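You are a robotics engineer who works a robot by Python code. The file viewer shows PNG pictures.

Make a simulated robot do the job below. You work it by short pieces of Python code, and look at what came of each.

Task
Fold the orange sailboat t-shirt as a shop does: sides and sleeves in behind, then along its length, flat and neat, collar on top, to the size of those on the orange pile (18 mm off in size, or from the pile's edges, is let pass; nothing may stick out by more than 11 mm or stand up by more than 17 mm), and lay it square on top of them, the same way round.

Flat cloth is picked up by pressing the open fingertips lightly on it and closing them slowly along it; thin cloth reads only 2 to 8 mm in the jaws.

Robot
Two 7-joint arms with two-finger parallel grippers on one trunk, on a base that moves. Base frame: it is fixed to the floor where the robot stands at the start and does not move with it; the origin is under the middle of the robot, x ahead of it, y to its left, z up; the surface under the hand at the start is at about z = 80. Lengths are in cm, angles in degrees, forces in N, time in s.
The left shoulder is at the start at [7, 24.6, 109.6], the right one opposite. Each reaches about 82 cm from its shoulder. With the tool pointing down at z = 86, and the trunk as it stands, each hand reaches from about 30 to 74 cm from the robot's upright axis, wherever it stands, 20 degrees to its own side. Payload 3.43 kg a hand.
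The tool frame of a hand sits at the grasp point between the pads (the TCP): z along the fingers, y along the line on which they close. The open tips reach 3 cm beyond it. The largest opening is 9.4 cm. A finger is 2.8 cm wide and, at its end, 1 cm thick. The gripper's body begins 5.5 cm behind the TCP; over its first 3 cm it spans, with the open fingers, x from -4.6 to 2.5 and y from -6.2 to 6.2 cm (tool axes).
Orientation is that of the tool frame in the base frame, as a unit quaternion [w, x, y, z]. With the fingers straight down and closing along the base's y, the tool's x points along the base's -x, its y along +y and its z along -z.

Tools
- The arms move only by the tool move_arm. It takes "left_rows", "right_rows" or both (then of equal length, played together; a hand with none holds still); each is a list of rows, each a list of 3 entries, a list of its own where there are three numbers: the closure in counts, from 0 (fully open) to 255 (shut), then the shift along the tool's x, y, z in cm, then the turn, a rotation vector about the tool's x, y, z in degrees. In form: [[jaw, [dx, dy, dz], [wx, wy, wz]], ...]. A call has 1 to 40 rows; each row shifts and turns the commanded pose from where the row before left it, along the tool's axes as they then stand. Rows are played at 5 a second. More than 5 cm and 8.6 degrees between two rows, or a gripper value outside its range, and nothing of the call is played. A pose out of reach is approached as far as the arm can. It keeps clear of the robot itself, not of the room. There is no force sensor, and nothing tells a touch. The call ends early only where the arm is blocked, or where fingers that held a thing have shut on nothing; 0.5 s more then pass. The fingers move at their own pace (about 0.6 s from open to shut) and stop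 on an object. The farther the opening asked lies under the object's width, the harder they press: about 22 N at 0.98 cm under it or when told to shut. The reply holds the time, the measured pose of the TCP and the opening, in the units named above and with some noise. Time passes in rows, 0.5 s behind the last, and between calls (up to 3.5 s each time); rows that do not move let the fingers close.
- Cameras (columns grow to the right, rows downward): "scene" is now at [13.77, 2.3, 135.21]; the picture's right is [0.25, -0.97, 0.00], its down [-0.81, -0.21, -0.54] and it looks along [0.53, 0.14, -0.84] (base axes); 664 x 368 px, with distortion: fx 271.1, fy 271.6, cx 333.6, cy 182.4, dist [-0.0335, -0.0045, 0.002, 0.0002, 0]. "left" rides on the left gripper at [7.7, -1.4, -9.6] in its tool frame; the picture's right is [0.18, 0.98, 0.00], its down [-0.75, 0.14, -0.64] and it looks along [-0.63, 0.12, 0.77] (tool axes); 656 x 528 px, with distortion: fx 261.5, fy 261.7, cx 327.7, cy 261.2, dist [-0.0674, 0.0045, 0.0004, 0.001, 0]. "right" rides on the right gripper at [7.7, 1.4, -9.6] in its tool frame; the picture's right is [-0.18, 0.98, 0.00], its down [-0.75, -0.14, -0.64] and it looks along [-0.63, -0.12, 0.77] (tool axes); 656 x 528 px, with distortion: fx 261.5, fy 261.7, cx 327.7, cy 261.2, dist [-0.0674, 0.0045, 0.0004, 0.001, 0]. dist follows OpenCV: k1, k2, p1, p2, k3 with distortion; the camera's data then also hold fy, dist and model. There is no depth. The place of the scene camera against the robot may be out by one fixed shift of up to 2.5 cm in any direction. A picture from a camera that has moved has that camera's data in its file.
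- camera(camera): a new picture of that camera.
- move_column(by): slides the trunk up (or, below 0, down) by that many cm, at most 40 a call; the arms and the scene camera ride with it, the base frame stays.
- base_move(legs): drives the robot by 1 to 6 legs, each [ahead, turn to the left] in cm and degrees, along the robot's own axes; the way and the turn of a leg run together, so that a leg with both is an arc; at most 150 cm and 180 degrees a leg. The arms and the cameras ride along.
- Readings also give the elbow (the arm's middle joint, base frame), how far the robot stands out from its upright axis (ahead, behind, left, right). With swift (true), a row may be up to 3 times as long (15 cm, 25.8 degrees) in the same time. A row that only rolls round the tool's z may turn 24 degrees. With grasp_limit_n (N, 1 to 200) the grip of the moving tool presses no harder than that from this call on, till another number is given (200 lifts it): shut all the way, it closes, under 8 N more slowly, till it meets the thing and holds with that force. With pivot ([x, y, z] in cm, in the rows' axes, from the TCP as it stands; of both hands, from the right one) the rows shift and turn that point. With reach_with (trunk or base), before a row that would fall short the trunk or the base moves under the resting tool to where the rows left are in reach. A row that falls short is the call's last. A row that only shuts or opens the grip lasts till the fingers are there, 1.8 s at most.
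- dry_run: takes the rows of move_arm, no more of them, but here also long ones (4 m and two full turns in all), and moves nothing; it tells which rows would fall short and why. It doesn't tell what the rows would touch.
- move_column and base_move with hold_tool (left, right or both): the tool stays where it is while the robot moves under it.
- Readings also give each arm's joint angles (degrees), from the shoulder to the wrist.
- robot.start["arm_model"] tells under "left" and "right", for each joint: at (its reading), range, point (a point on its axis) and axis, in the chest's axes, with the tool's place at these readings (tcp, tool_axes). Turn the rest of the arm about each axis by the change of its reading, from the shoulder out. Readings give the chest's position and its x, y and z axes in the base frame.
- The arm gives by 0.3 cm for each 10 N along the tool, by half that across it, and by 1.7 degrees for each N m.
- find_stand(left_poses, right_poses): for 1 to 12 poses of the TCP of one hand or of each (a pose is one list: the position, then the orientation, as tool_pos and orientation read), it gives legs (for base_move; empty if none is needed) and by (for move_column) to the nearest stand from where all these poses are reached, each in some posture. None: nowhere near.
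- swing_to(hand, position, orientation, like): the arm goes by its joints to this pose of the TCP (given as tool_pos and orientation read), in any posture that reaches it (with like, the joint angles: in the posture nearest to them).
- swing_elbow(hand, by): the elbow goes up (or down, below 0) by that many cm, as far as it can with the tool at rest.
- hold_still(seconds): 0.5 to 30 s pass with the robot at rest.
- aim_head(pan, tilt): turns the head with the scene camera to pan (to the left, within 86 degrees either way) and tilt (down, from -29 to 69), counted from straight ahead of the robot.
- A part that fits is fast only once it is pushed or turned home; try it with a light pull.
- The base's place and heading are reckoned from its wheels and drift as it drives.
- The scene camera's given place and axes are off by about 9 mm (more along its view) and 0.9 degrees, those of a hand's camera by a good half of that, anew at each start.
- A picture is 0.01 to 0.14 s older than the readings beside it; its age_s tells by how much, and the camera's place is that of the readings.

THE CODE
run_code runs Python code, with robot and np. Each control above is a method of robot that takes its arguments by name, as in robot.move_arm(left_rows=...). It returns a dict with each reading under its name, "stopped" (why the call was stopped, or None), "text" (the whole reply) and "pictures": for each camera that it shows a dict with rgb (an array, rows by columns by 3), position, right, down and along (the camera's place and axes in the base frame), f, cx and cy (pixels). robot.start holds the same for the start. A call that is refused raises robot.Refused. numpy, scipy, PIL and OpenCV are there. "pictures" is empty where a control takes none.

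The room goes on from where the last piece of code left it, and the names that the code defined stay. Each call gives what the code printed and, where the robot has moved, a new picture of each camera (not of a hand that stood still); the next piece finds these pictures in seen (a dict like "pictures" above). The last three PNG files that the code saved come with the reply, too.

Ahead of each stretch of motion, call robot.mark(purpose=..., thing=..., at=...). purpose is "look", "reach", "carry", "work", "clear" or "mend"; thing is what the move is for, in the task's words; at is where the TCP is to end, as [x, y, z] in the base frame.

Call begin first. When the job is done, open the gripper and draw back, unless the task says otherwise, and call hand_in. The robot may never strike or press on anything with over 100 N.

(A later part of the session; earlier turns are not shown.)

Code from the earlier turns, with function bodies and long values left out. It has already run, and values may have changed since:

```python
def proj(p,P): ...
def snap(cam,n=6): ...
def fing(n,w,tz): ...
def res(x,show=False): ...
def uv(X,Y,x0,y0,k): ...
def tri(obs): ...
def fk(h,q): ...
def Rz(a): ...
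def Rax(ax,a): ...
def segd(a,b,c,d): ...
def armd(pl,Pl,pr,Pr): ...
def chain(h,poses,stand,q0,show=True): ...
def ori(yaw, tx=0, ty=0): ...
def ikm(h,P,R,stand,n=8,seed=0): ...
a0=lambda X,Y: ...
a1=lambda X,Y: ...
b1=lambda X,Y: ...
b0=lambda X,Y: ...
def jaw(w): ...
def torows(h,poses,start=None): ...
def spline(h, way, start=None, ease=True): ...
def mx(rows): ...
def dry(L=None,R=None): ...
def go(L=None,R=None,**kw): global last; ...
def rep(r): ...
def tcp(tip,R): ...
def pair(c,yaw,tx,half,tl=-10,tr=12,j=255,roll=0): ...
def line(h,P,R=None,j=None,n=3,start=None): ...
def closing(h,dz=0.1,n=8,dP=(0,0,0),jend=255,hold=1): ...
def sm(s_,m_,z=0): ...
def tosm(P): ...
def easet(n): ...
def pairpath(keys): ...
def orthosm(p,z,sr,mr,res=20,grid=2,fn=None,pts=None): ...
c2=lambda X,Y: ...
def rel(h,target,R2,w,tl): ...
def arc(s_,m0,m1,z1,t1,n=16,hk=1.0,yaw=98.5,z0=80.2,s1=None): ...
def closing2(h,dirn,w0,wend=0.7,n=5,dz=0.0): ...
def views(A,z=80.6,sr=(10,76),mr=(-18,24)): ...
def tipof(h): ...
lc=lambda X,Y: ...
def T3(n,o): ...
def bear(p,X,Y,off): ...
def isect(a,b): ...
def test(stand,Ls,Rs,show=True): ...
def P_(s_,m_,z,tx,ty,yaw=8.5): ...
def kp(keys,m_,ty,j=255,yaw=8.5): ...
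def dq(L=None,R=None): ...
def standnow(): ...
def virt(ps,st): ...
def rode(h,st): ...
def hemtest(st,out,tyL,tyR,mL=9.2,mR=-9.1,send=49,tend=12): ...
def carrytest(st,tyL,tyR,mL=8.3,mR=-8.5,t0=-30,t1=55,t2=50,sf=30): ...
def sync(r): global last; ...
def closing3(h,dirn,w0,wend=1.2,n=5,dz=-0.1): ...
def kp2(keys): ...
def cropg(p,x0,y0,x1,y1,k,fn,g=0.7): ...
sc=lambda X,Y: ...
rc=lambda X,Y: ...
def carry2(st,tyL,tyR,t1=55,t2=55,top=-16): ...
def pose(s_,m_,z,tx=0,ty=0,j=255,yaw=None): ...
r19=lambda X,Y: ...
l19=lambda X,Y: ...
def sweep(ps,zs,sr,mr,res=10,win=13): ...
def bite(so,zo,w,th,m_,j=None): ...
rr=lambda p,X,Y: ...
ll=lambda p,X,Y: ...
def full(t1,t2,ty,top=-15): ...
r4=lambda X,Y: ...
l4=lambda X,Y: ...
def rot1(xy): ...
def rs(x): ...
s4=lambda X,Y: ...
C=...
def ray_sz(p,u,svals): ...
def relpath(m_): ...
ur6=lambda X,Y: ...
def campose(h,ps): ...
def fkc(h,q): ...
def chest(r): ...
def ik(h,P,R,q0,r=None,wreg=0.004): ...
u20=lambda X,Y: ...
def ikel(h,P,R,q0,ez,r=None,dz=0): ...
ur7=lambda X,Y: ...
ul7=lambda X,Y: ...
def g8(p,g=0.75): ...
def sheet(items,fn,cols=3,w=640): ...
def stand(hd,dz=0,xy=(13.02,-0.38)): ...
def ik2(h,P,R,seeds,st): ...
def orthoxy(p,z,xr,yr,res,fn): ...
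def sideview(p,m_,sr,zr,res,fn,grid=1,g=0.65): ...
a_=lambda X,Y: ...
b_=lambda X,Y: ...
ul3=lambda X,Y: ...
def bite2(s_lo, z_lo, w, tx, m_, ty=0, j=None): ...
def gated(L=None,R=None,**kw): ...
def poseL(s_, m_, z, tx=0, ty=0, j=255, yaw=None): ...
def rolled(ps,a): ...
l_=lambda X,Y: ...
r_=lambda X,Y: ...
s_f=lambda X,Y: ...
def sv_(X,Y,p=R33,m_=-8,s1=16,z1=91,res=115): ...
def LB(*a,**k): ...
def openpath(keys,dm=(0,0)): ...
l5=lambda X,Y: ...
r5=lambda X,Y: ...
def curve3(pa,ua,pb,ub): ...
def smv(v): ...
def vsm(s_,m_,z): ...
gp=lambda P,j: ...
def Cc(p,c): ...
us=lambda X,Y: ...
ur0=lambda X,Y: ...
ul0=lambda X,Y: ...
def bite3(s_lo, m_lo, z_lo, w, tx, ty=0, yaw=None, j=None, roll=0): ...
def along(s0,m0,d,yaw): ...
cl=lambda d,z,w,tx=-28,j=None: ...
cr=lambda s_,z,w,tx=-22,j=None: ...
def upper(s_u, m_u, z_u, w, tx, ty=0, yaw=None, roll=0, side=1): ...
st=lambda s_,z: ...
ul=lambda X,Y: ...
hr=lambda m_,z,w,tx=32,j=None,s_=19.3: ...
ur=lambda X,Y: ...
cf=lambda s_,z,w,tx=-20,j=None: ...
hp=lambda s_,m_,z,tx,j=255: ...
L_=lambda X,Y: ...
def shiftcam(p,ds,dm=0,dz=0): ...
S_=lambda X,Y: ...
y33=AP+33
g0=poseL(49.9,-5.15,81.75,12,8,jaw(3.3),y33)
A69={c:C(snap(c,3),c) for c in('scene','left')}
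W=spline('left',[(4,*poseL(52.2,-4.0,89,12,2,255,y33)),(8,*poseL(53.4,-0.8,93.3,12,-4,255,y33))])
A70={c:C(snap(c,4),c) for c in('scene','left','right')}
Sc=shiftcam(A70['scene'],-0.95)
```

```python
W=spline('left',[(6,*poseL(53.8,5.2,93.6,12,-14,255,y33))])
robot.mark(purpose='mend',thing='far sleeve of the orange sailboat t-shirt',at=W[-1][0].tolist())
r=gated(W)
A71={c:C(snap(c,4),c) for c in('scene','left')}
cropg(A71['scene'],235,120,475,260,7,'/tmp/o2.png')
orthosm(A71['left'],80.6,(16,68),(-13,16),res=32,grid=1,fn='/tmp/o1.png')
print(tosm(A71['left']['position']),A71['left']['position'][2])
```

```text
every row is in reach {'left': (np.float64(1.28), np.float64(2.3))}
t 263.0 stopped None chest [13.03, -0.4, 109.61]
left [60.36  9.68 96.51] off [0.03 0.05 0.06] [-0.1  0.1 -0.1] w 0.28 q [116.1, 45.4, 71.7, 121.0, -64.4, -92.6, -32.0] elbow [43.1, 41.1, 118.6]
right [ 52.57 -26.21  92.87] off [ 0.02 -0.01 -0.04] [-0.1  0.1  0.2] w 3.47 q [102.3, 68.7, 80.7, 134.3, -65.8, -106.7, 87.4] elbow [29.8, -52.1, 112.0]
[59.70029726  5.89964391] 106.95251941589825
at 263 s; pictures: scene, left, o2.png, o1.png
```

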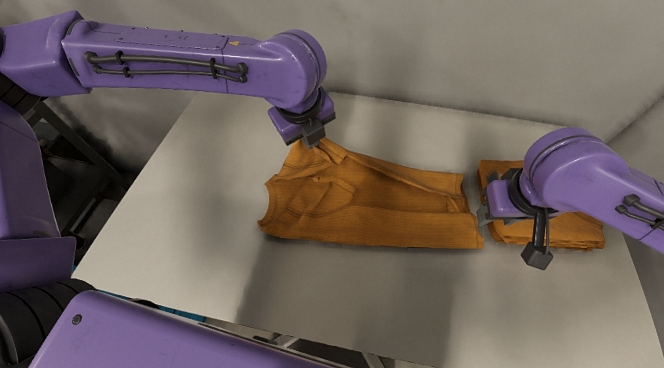

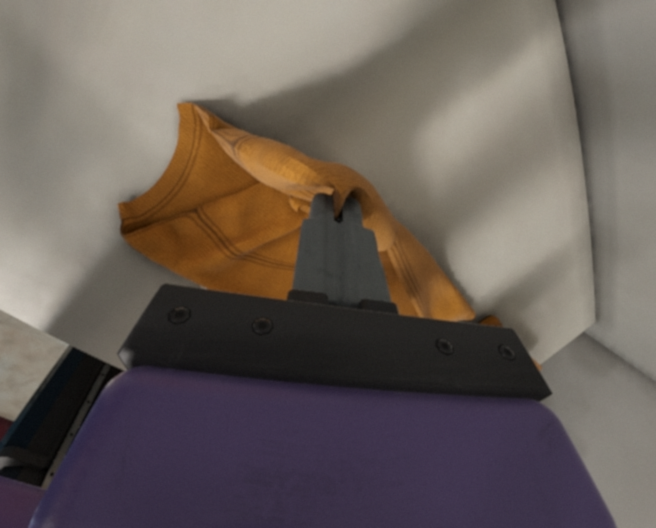

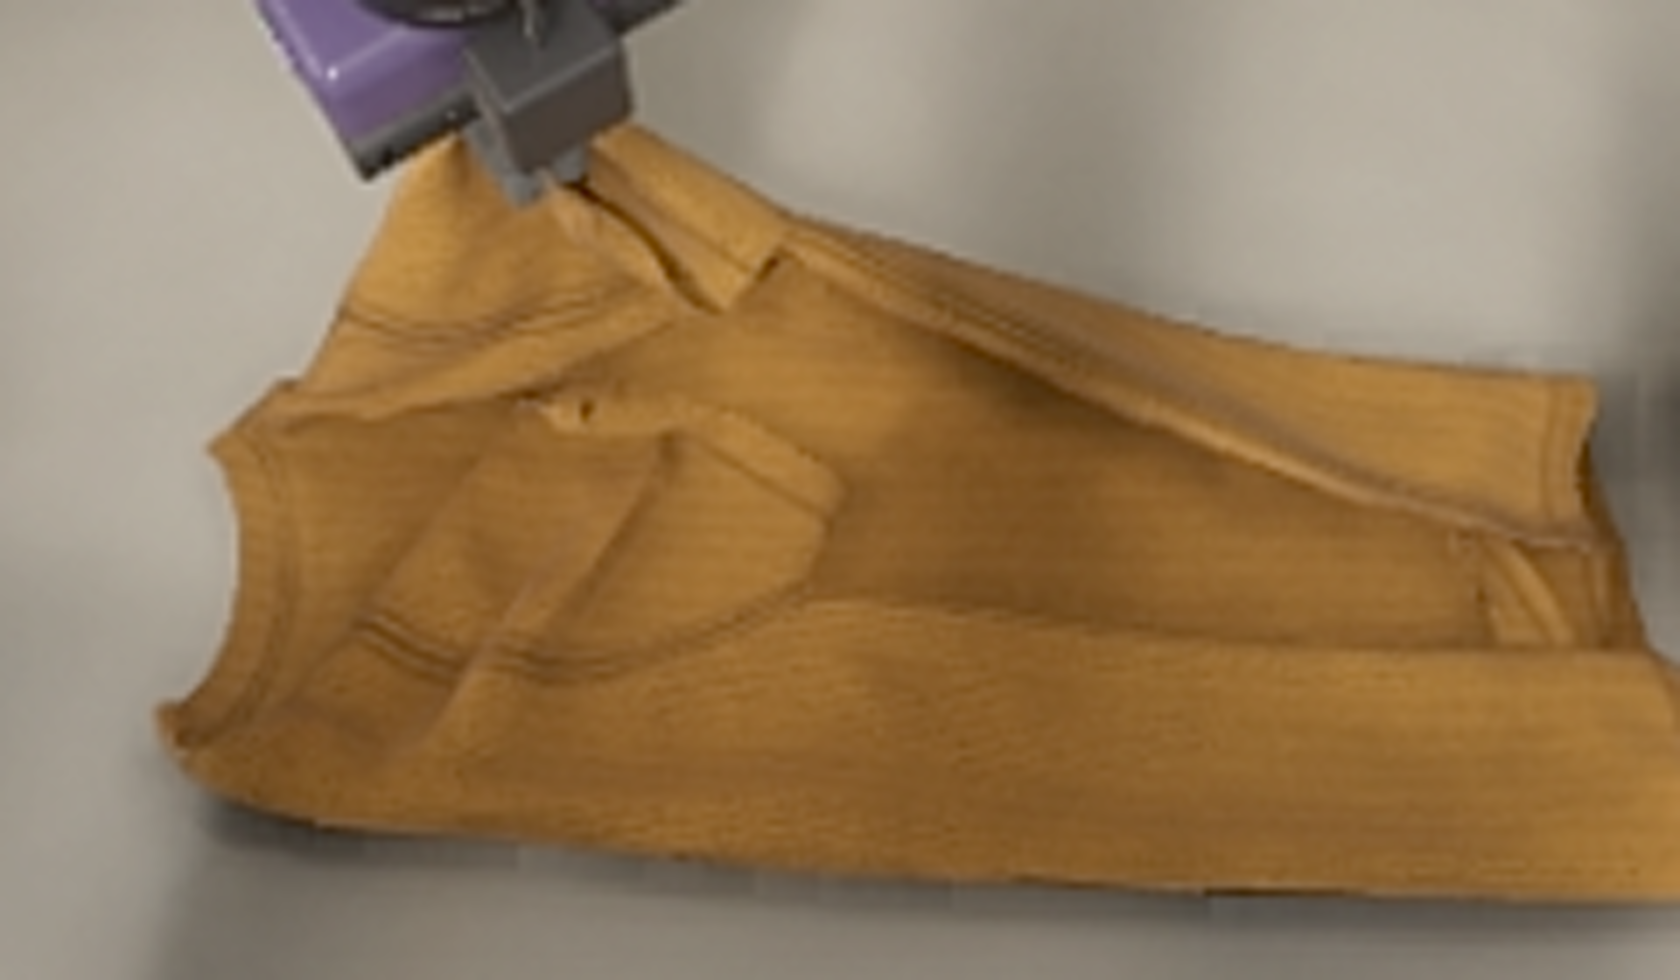

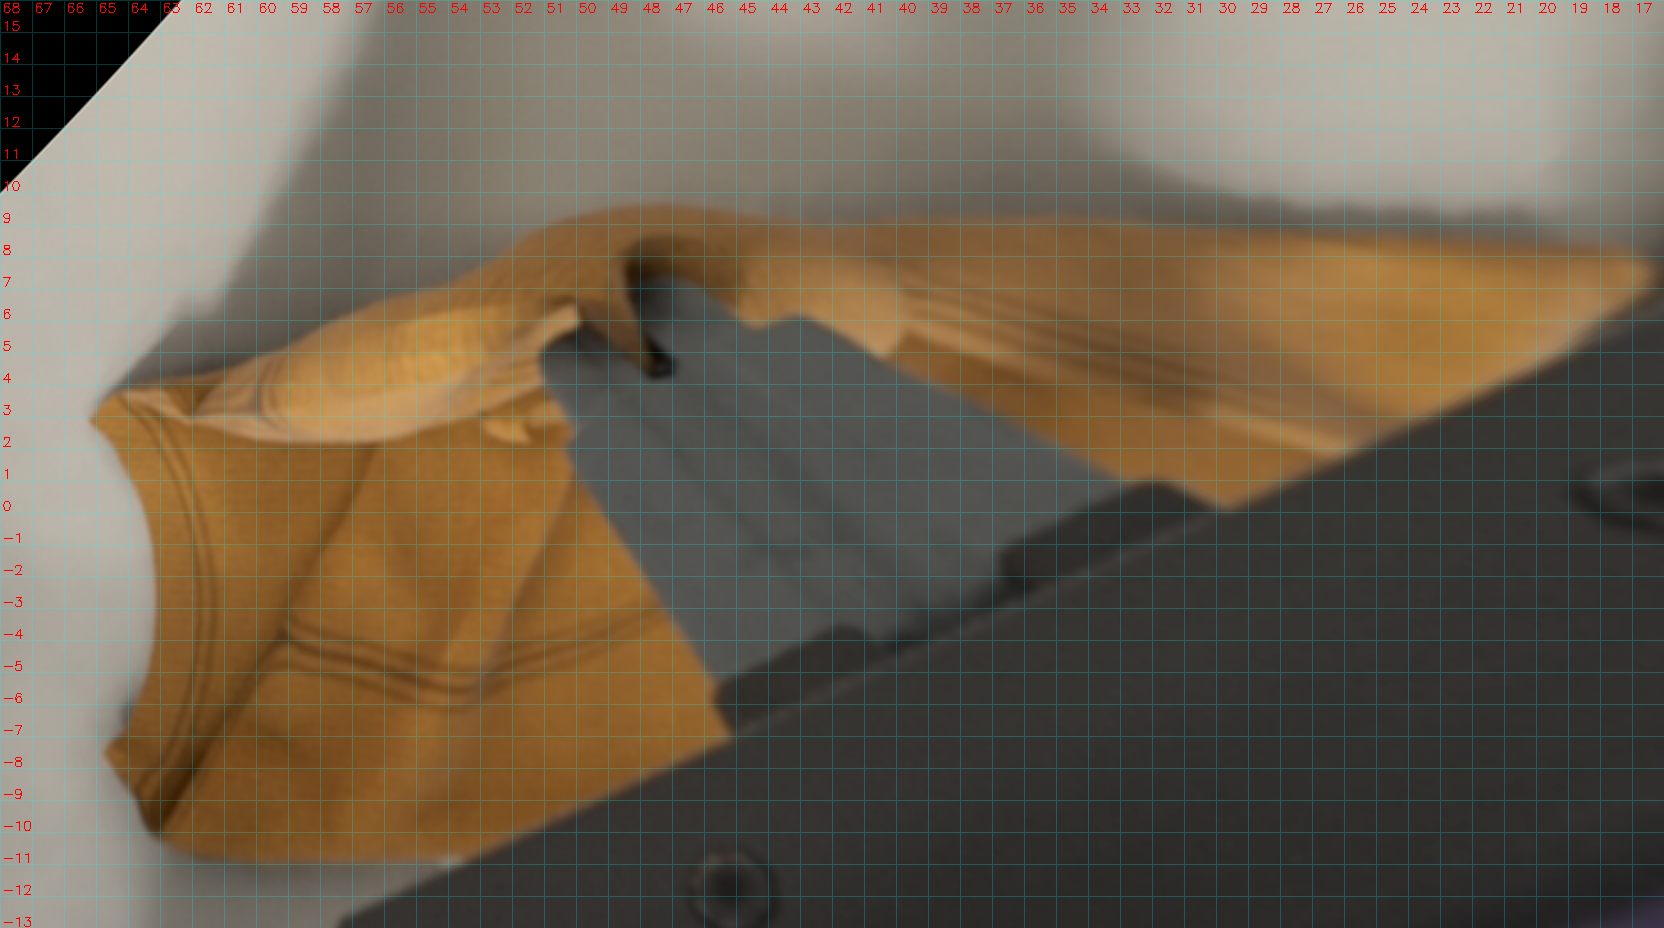

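```python
W=spline('left',[(3,*poseL(53.6,8.0,95.8,12,-12,255,y33)),(7,*poseL(53.6,12.0,95.0,12,-6,255,y33))])
robot.mark(purpose='mend',thing='far sleeve of the orange sailboat t-shirt',at=W[-1][0].tolist())
r=gated(W)
A72={c:C(snap(c,4),c) for c in('scene','left')}
cropg(A72['scene'],235,110,485,260,7,'/tmp/o2.png')
orthosm(A72['left'],80.6,(16,68),(-13,16),res=32,grid=1,fn='/tmp/o1.png')
print(tosm(A72['left']['position']),A72['left']['position'][2])
```

```text
every row is in reach {'left': (np.float64(1.52), np.float64(1.96))}
t 264.8 stopped None chest [13.01, -0.38, 109.61]
left [67.38 10.71 97.94] off [-0.02  0.12  0.02] [-0.1 -0.3  0.2] w 0.28 q [111.3, 43.4, 75.6, 102.8, -56.5, -91.3, -49.7] elbow [44.3, 40.2, 117.3]
right [ 52.56 -26.2   92.88] off [ 0.01 -0.   -0.03] [-0.1  0.1  0.1] w 3.47 q [102.3, 68.7, 80.7, 134.3, -65.8, -106.7, 87.4] elbow [29.8, -52.1, 112.0]
[60.48459413 14.26106366] 107.64095423132886
at 265 s; pictures: scene, left, o2.png, o1.png
```

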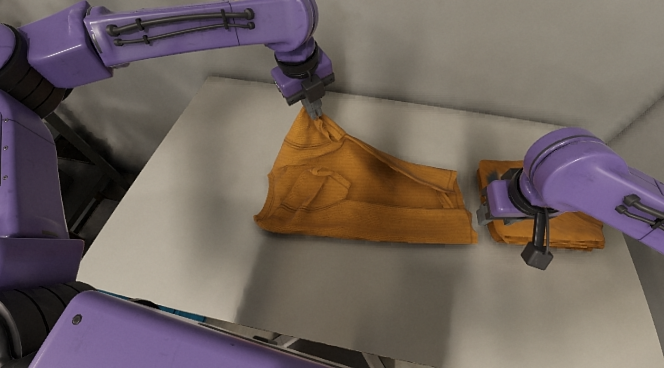

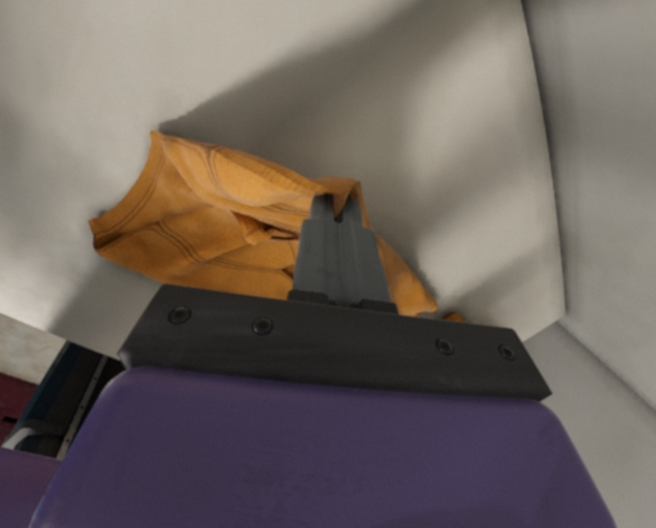

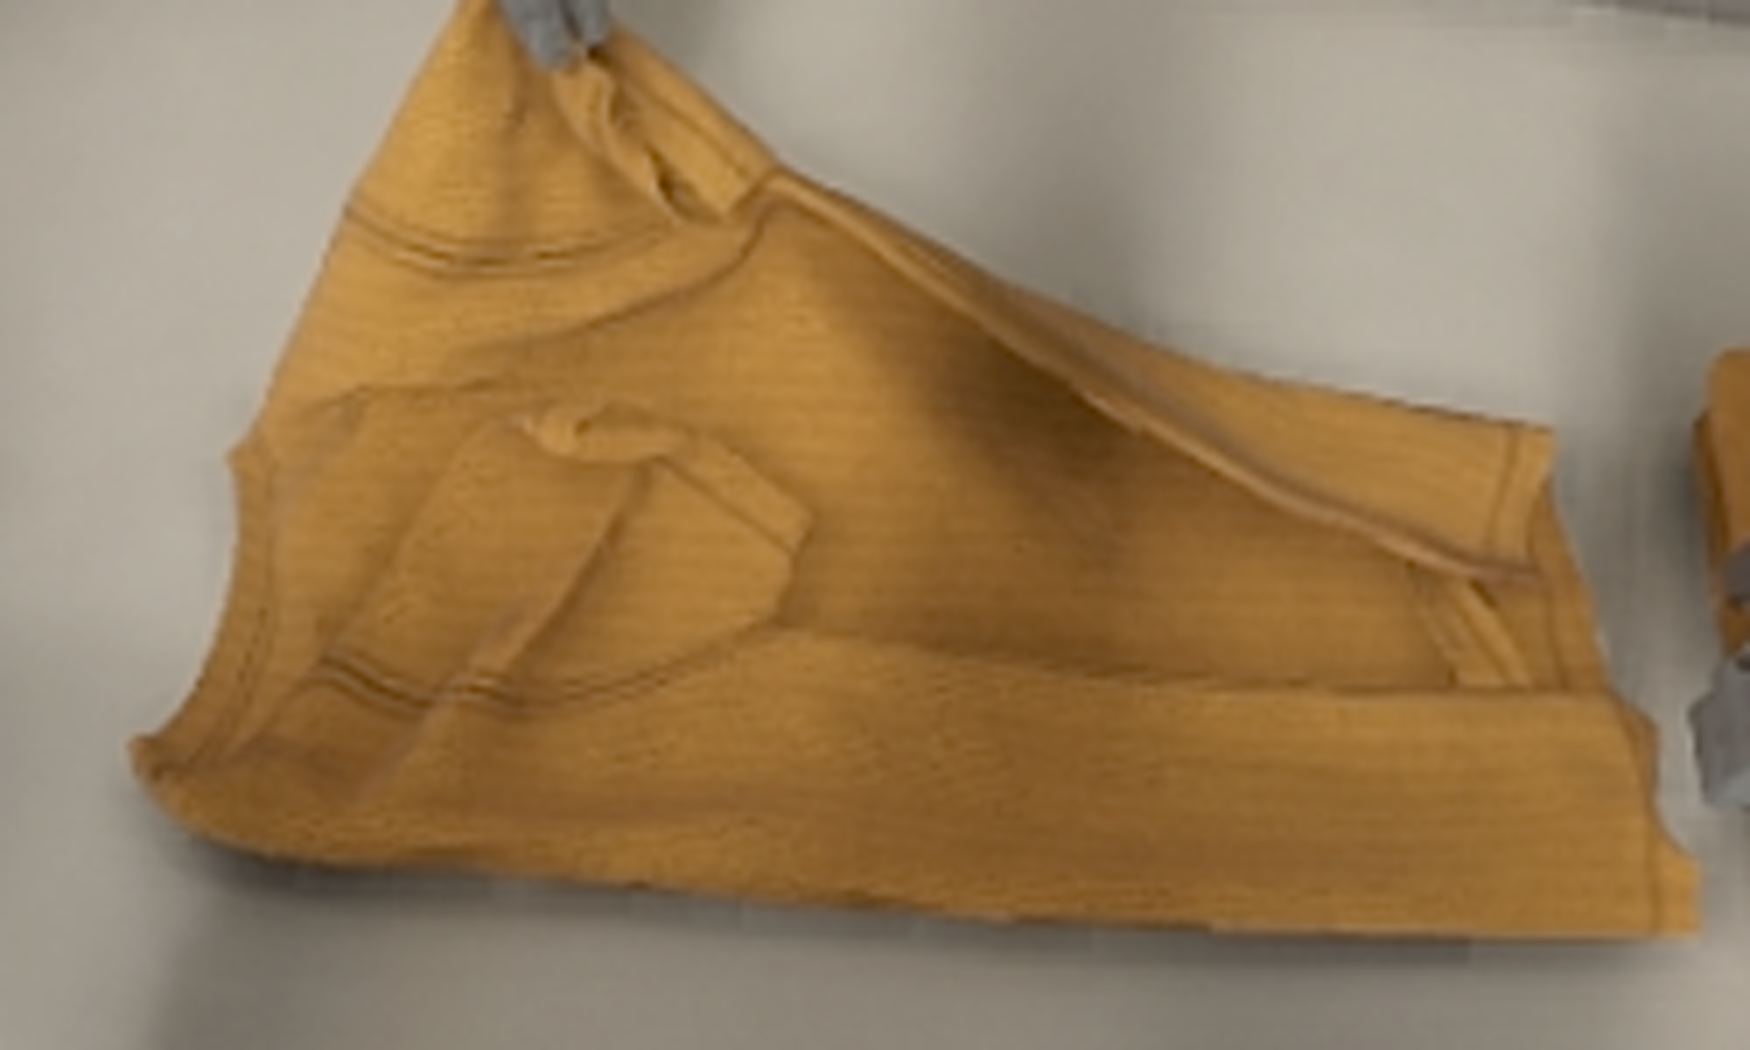

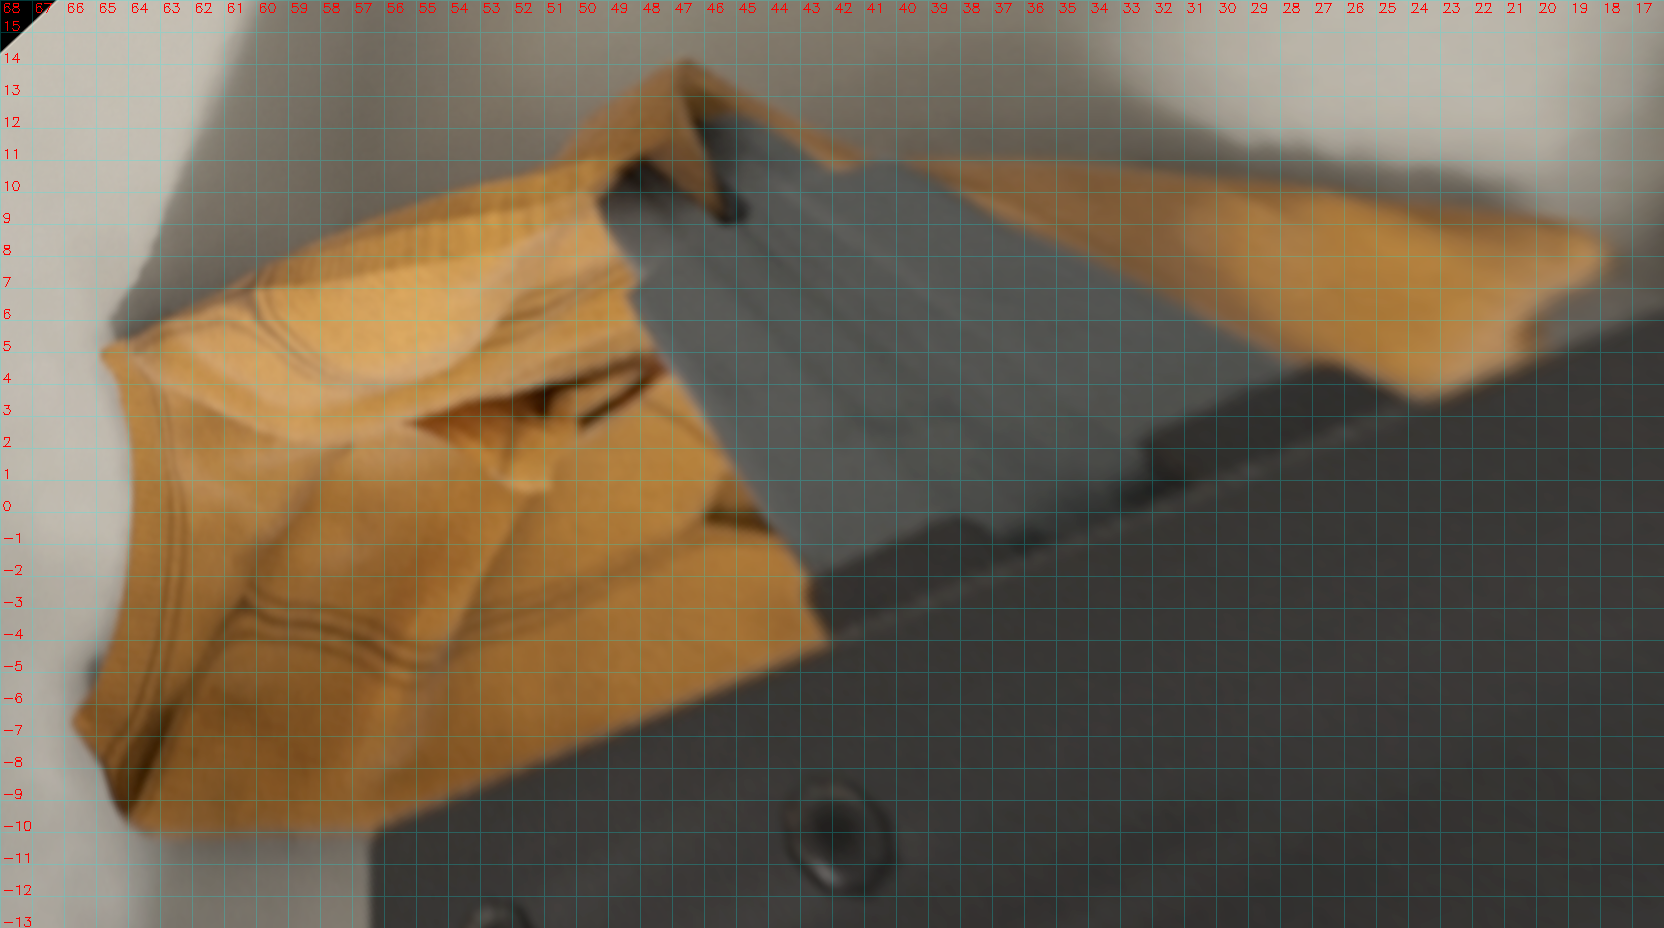

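```python
Sc=shiftcam(A72['scene'],-0.95); Lc=A72['left']
def og(p,X,Y,z,s1,m1,res): return (p,tuple(proj(p,sm(s1-X/res,m1-Y/res,z))))
T3('junction',[og(Lc,258,290,80.6,68,16,32),(Sc,uv(350,205,235,110,7))])
T3('far collar tip',[og(Lc,102,355,80.6,68,16,32),(Sc,uv(230,460,235,110,7))])
T3('near collar tip',[og(Lc,72,722,80.6,68,16,32),(Sc,uv(130,742,235,110,7))])
T3('near junction',[og(Lc,245,598,80.6,68,16,32),(Sc,uv(325,660,235,110,7))])
T3('near cuff corner',[og(Lc,548,490,80.6,68,16,32),(Sc,uv(600,462,235,110,7))])
orthosm(Sc,80.7,(12,70),(-14,18),res=28,fn='/tmp/o1.png')
cropg(Lc,140,110,400,300,6,'/tmp/o2.png')
pr=C(snap('right',4),'right'); A72['right']=pr; cropg(pr,400,20,656,300,5,'/tmp/o3.png')
```

```text
junction [60.07  9.16] z 88.78 err 0.4
far collar tip [64.74  4.85] z 80.38 err 1.3
near collar tip [65.58 -6.17] z 81.08 err 0.9
near junction [60.23 -2.7 ] z 80.54 err 1.2
near cuff corner [51.96  2.7 ] z 84.46 err 2.8
at 265 s; pictures: o1.png, o2.png, o3.png
```

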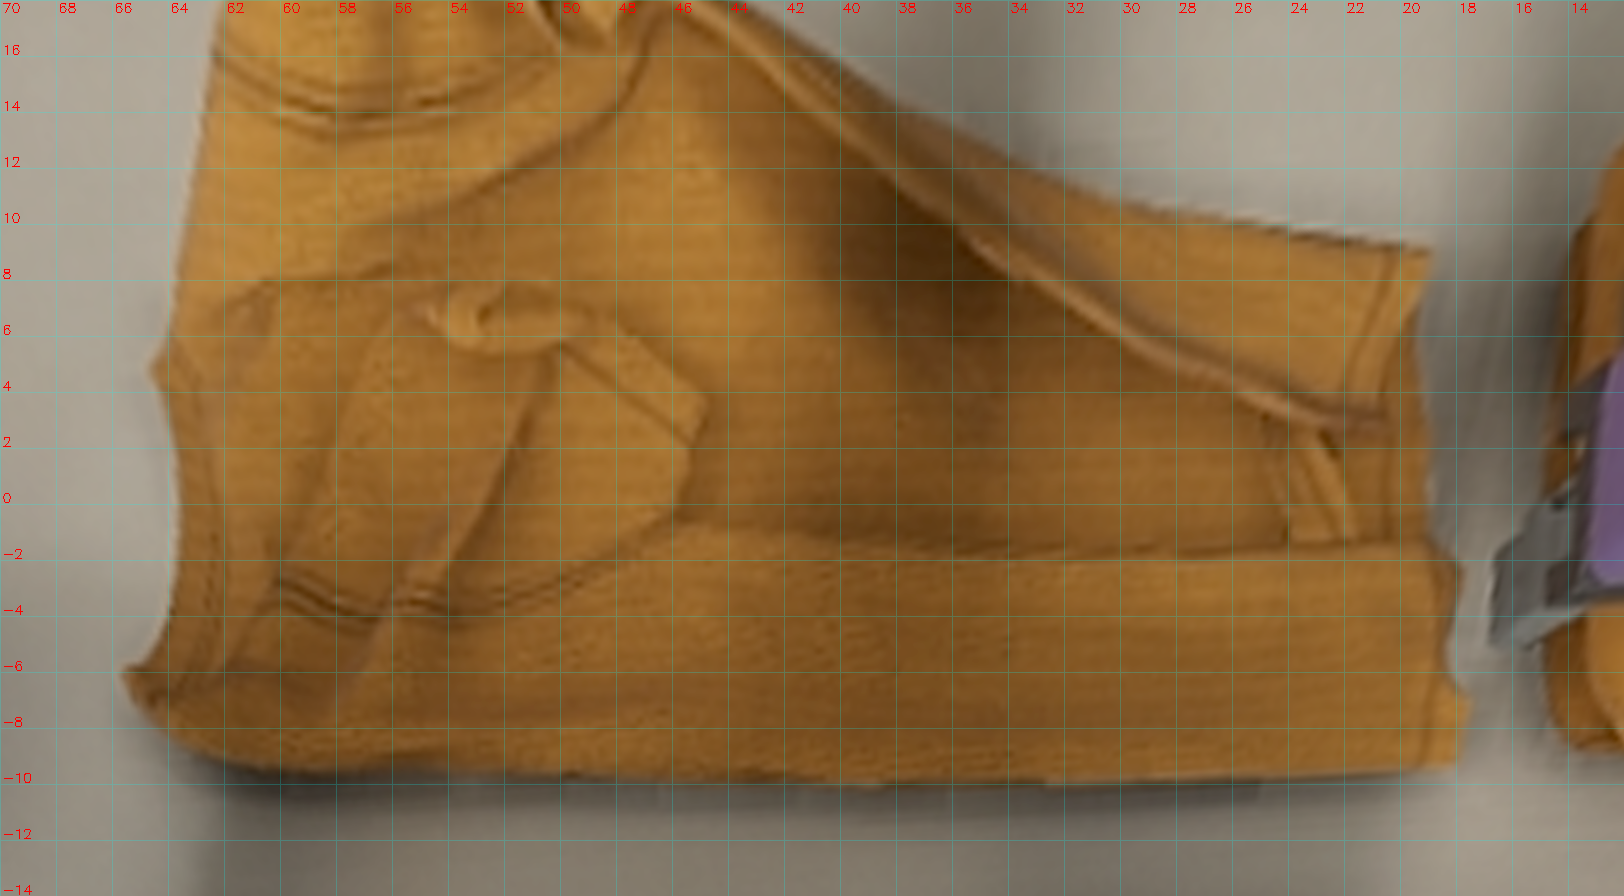

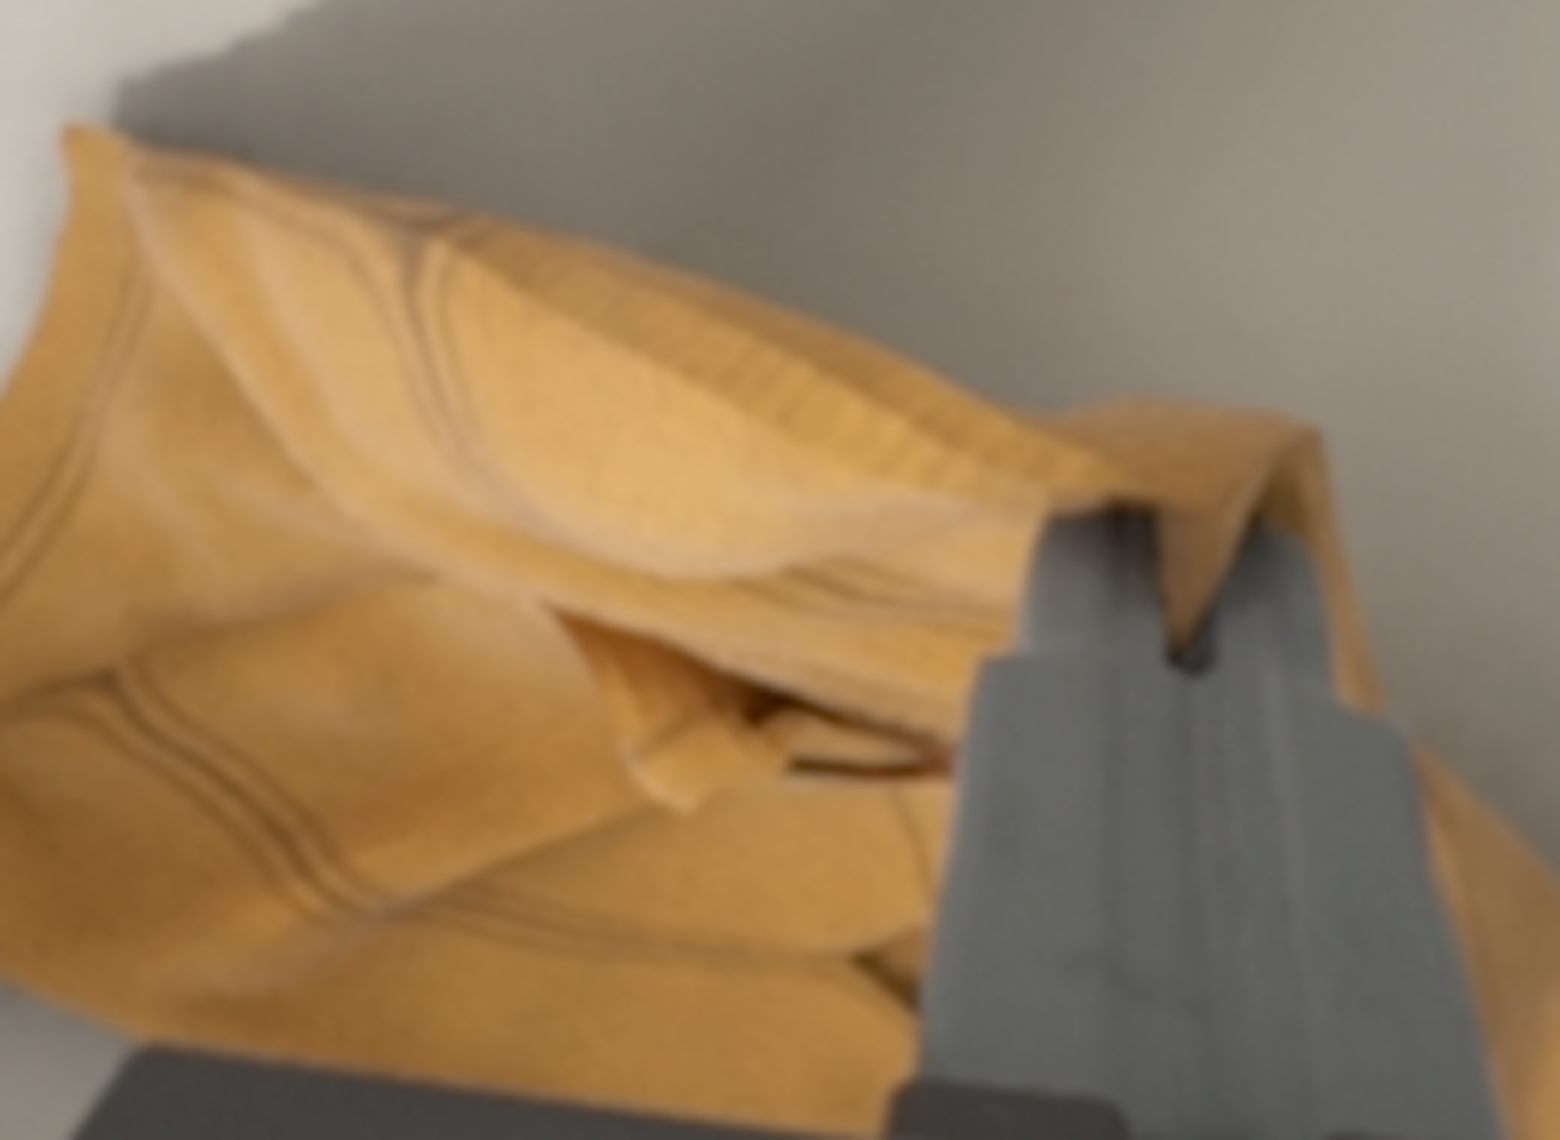

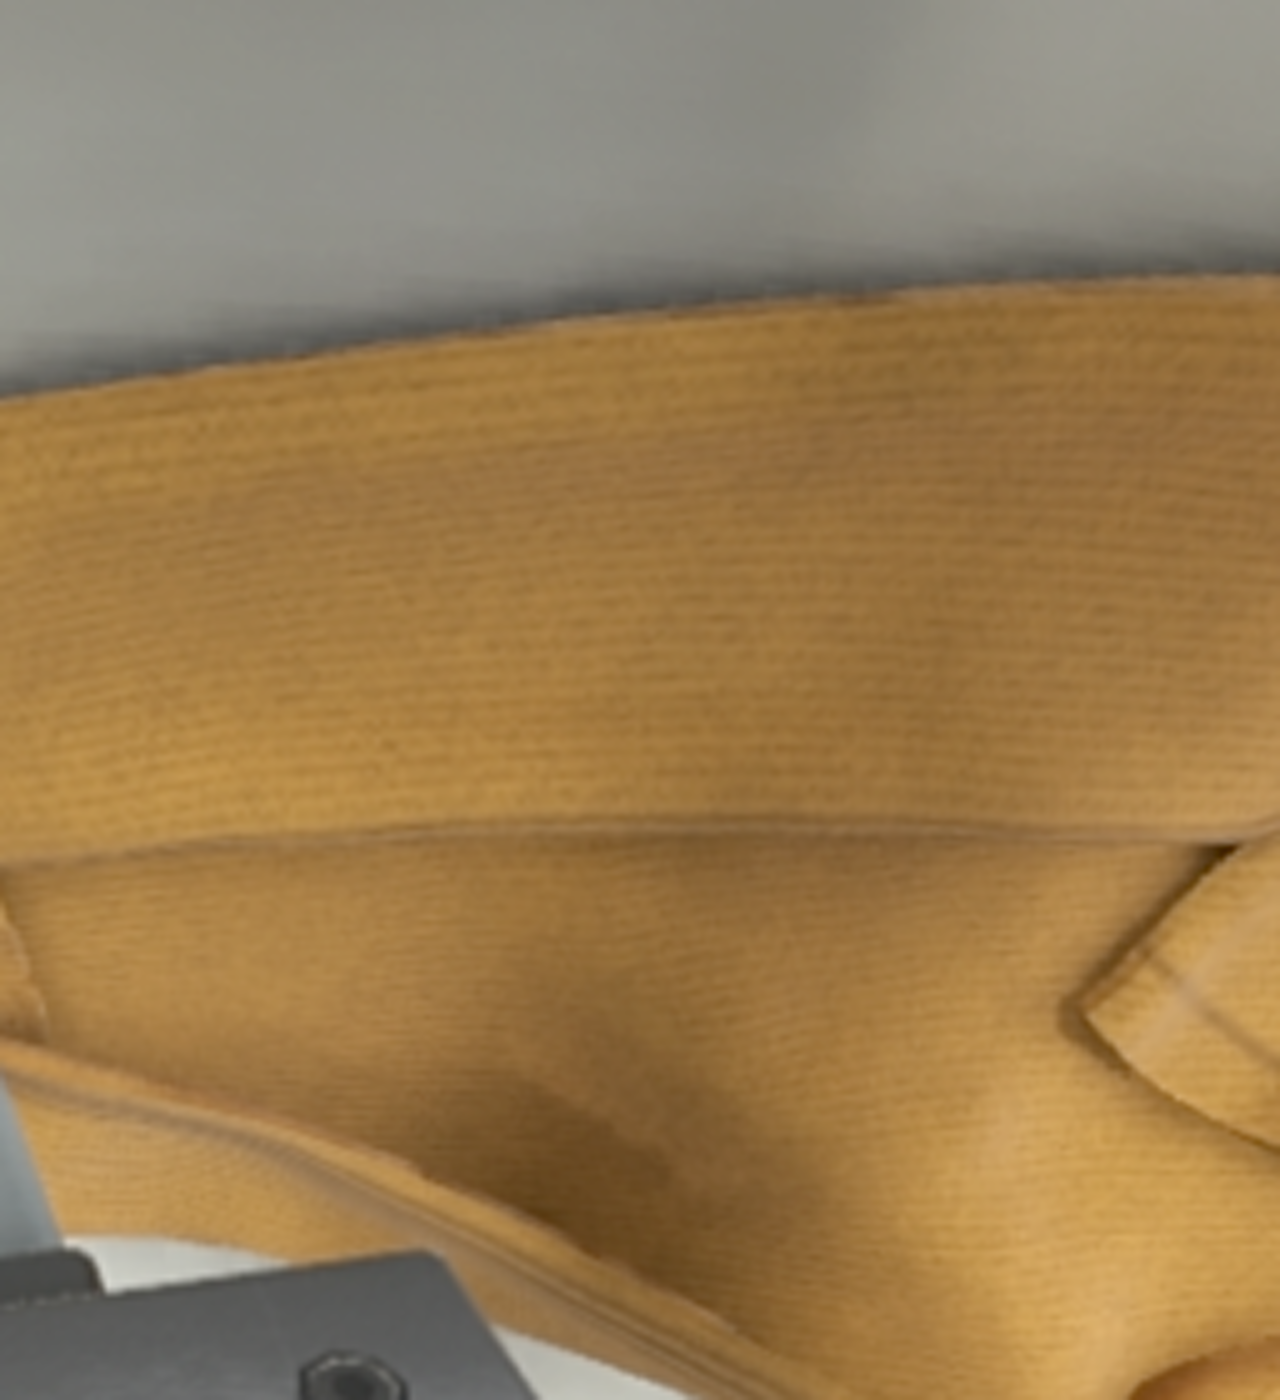

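```python
W=spline('left',[(7,*poseL(54.2,15.5,91.0,12,4,255,y33))])
robot.mark(purpose='mend',thing='far sleeve of the orange sailboat t-shirt',at=W[-1][0].tolist())
r=gated(W)
A73={c:C(snap(c,4),c) for c in('scene','left','right')}
cropg(A73['scene'],235,110,485,260,7,'/tmp/o2.png')
orthosm(A73['left'],80.6,(30,68),(-13,18),res=36,grid=1,fn='/tmp/o1.png')
print(tosm(A73['left']['position']),A73['left']['position'][2])
```

```text
every row is in reach {'left': (np.float64(1.06), np.float64(1.87))}
t 266.9 stopped None chest [13.03, -0.37, 109.52]
left [71.2  12.14 93.94] off [0.01 0.15 0.01] [-0.2 -0.  -0.2] w 0.28 q [102.3, 42.1, 78.3, 89.0, -50.4, -88.8, -65.3] elbow [45.6, 39.5, 113.9]
right [ 52.57 -26.19  92.88] off [ 0.02  0.01 -0.03] [-0.1  0.1  0.1] w 3.47 q [102.4, 68.7, 80.7, 134.3, -65.6, -106.8, 87.4] elbow [29.8, -52.1, 111.9]
[62.09662232 19.8434439 ] 102.46450505817819
at 267 s; pictures: scene, left, o2.png, o1.png
```

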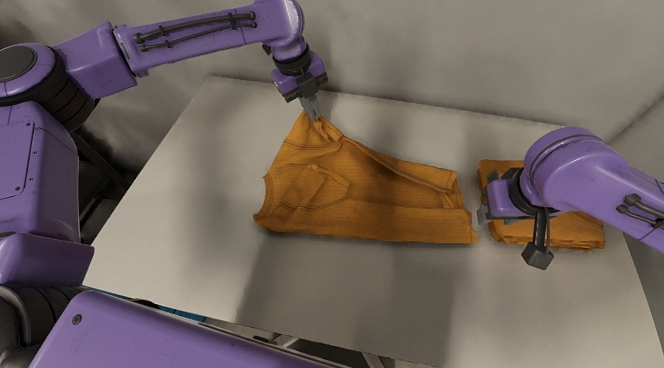

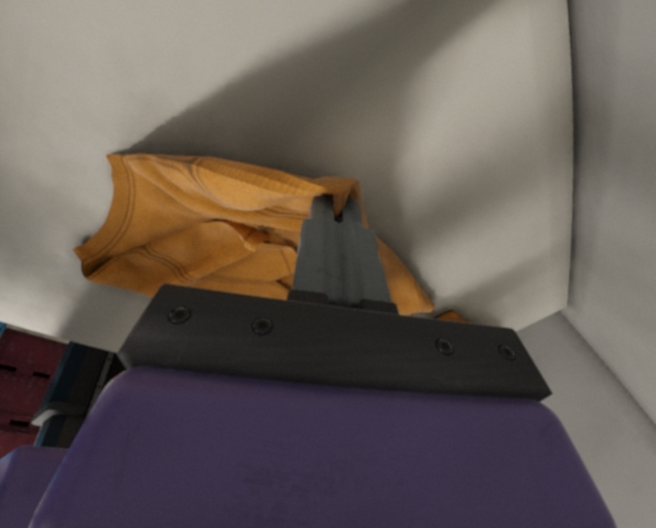

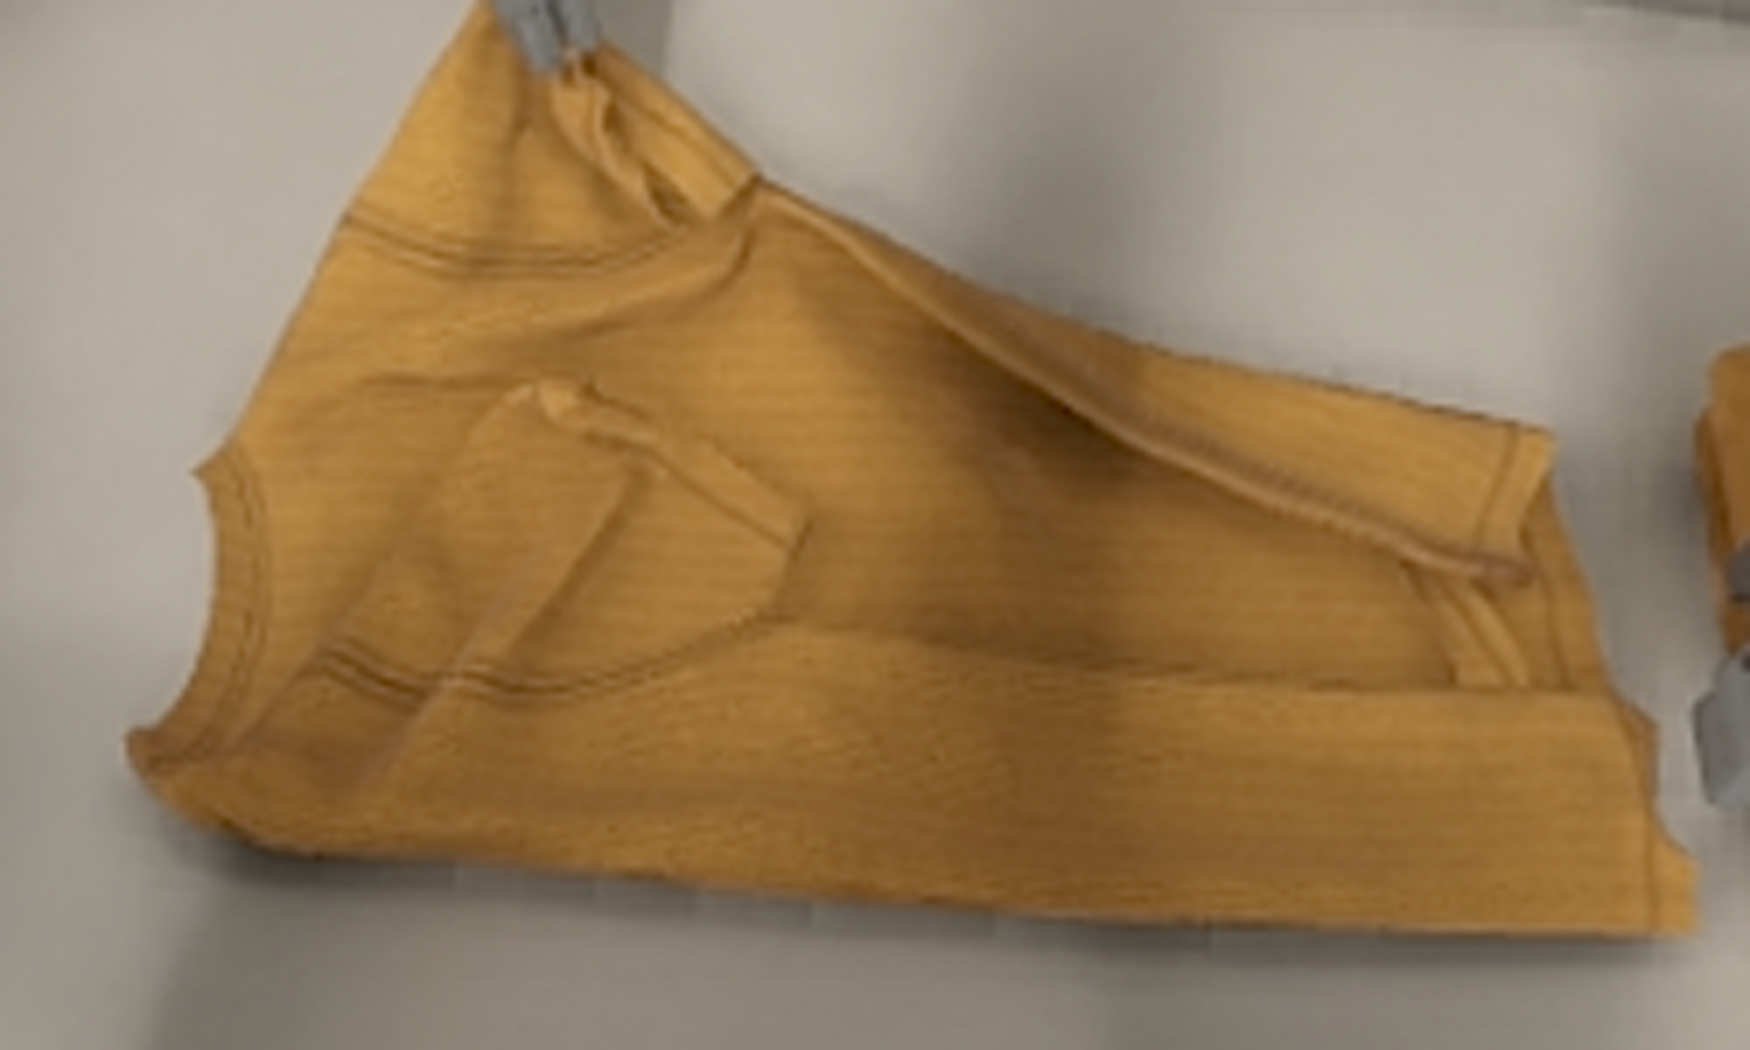

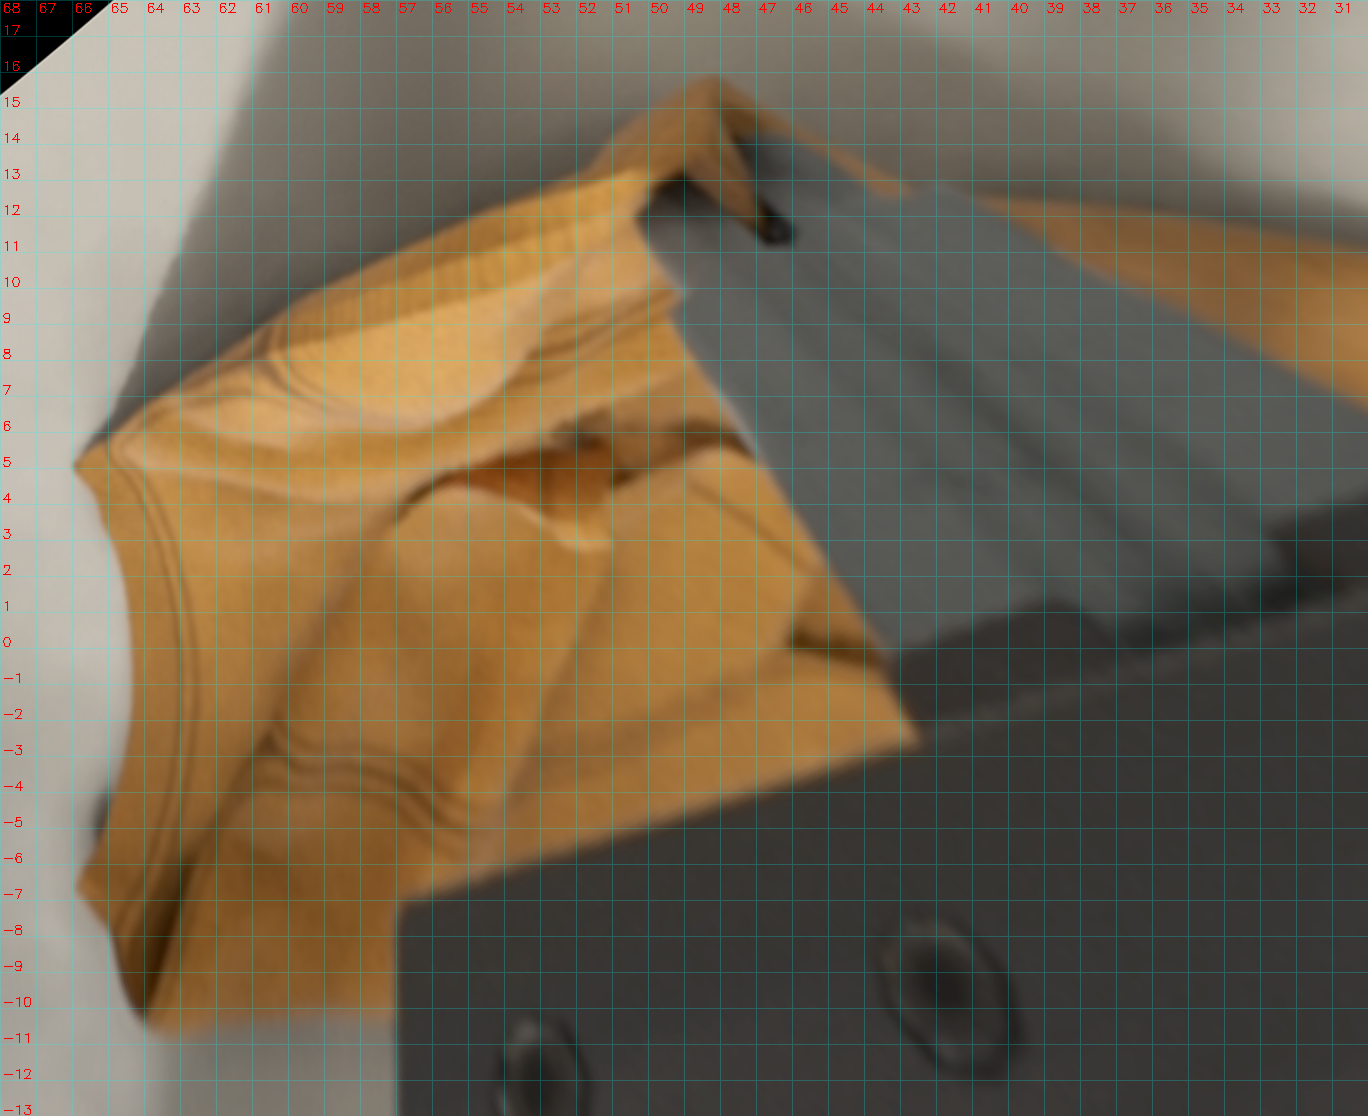

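```python
W=spline('left',[(3,*poseL(54.4,15.0,88.8,12,4,255,y33)),(7,*poseL(54.4,11.0,88.6,12,4,255,y33))])
robot.mark(purpose='mend',thing='far sleeve of the orange sailboat t-shirt',at=W[-1][0].tolist())
r=gated(W)
A74={c:C(snap(c,4),c) for c in('scene','left')}
cropg(A74['scene'],235,110,485,260,7,'/tmp/o2.png')
orthosm(A74['left'],80.6,(30,68),(-13,20),res=36,grid=1,fn='/tmp/o1.png')
print(tosm(A74['left']['position']),A74['left']['position'][2])
```

```text
every row is in reach {'left': (np.float64(1.36), np.float64(0.0))}
t 268.9 stopped None chest [13.02, -0.38, 109.63]
left [66.7  11.72 91.59] off [0.   0.12 0.06] [-0.1 -0.1 -0.1] w 0.28 q [101.4, 47.4, 77.0, 101.3, -56.1, -84.8, -59.8] elbow [44.2, 41.7, 113.3]
right [ 52.56 -26.2   92.87] off [ 0.01 -0.   -0.04] [-0.1  0.2  0.1] w 3.47 q [102.3, 68.7, 80.7, 134.3, -65.9, -106.6, 87.4] elbow [29.8, -52.1, 112.0]
[62.31594486 15.34350796] 100.134035367512
at 269 s; pictures: scene, left, o2.png, o1.png
```

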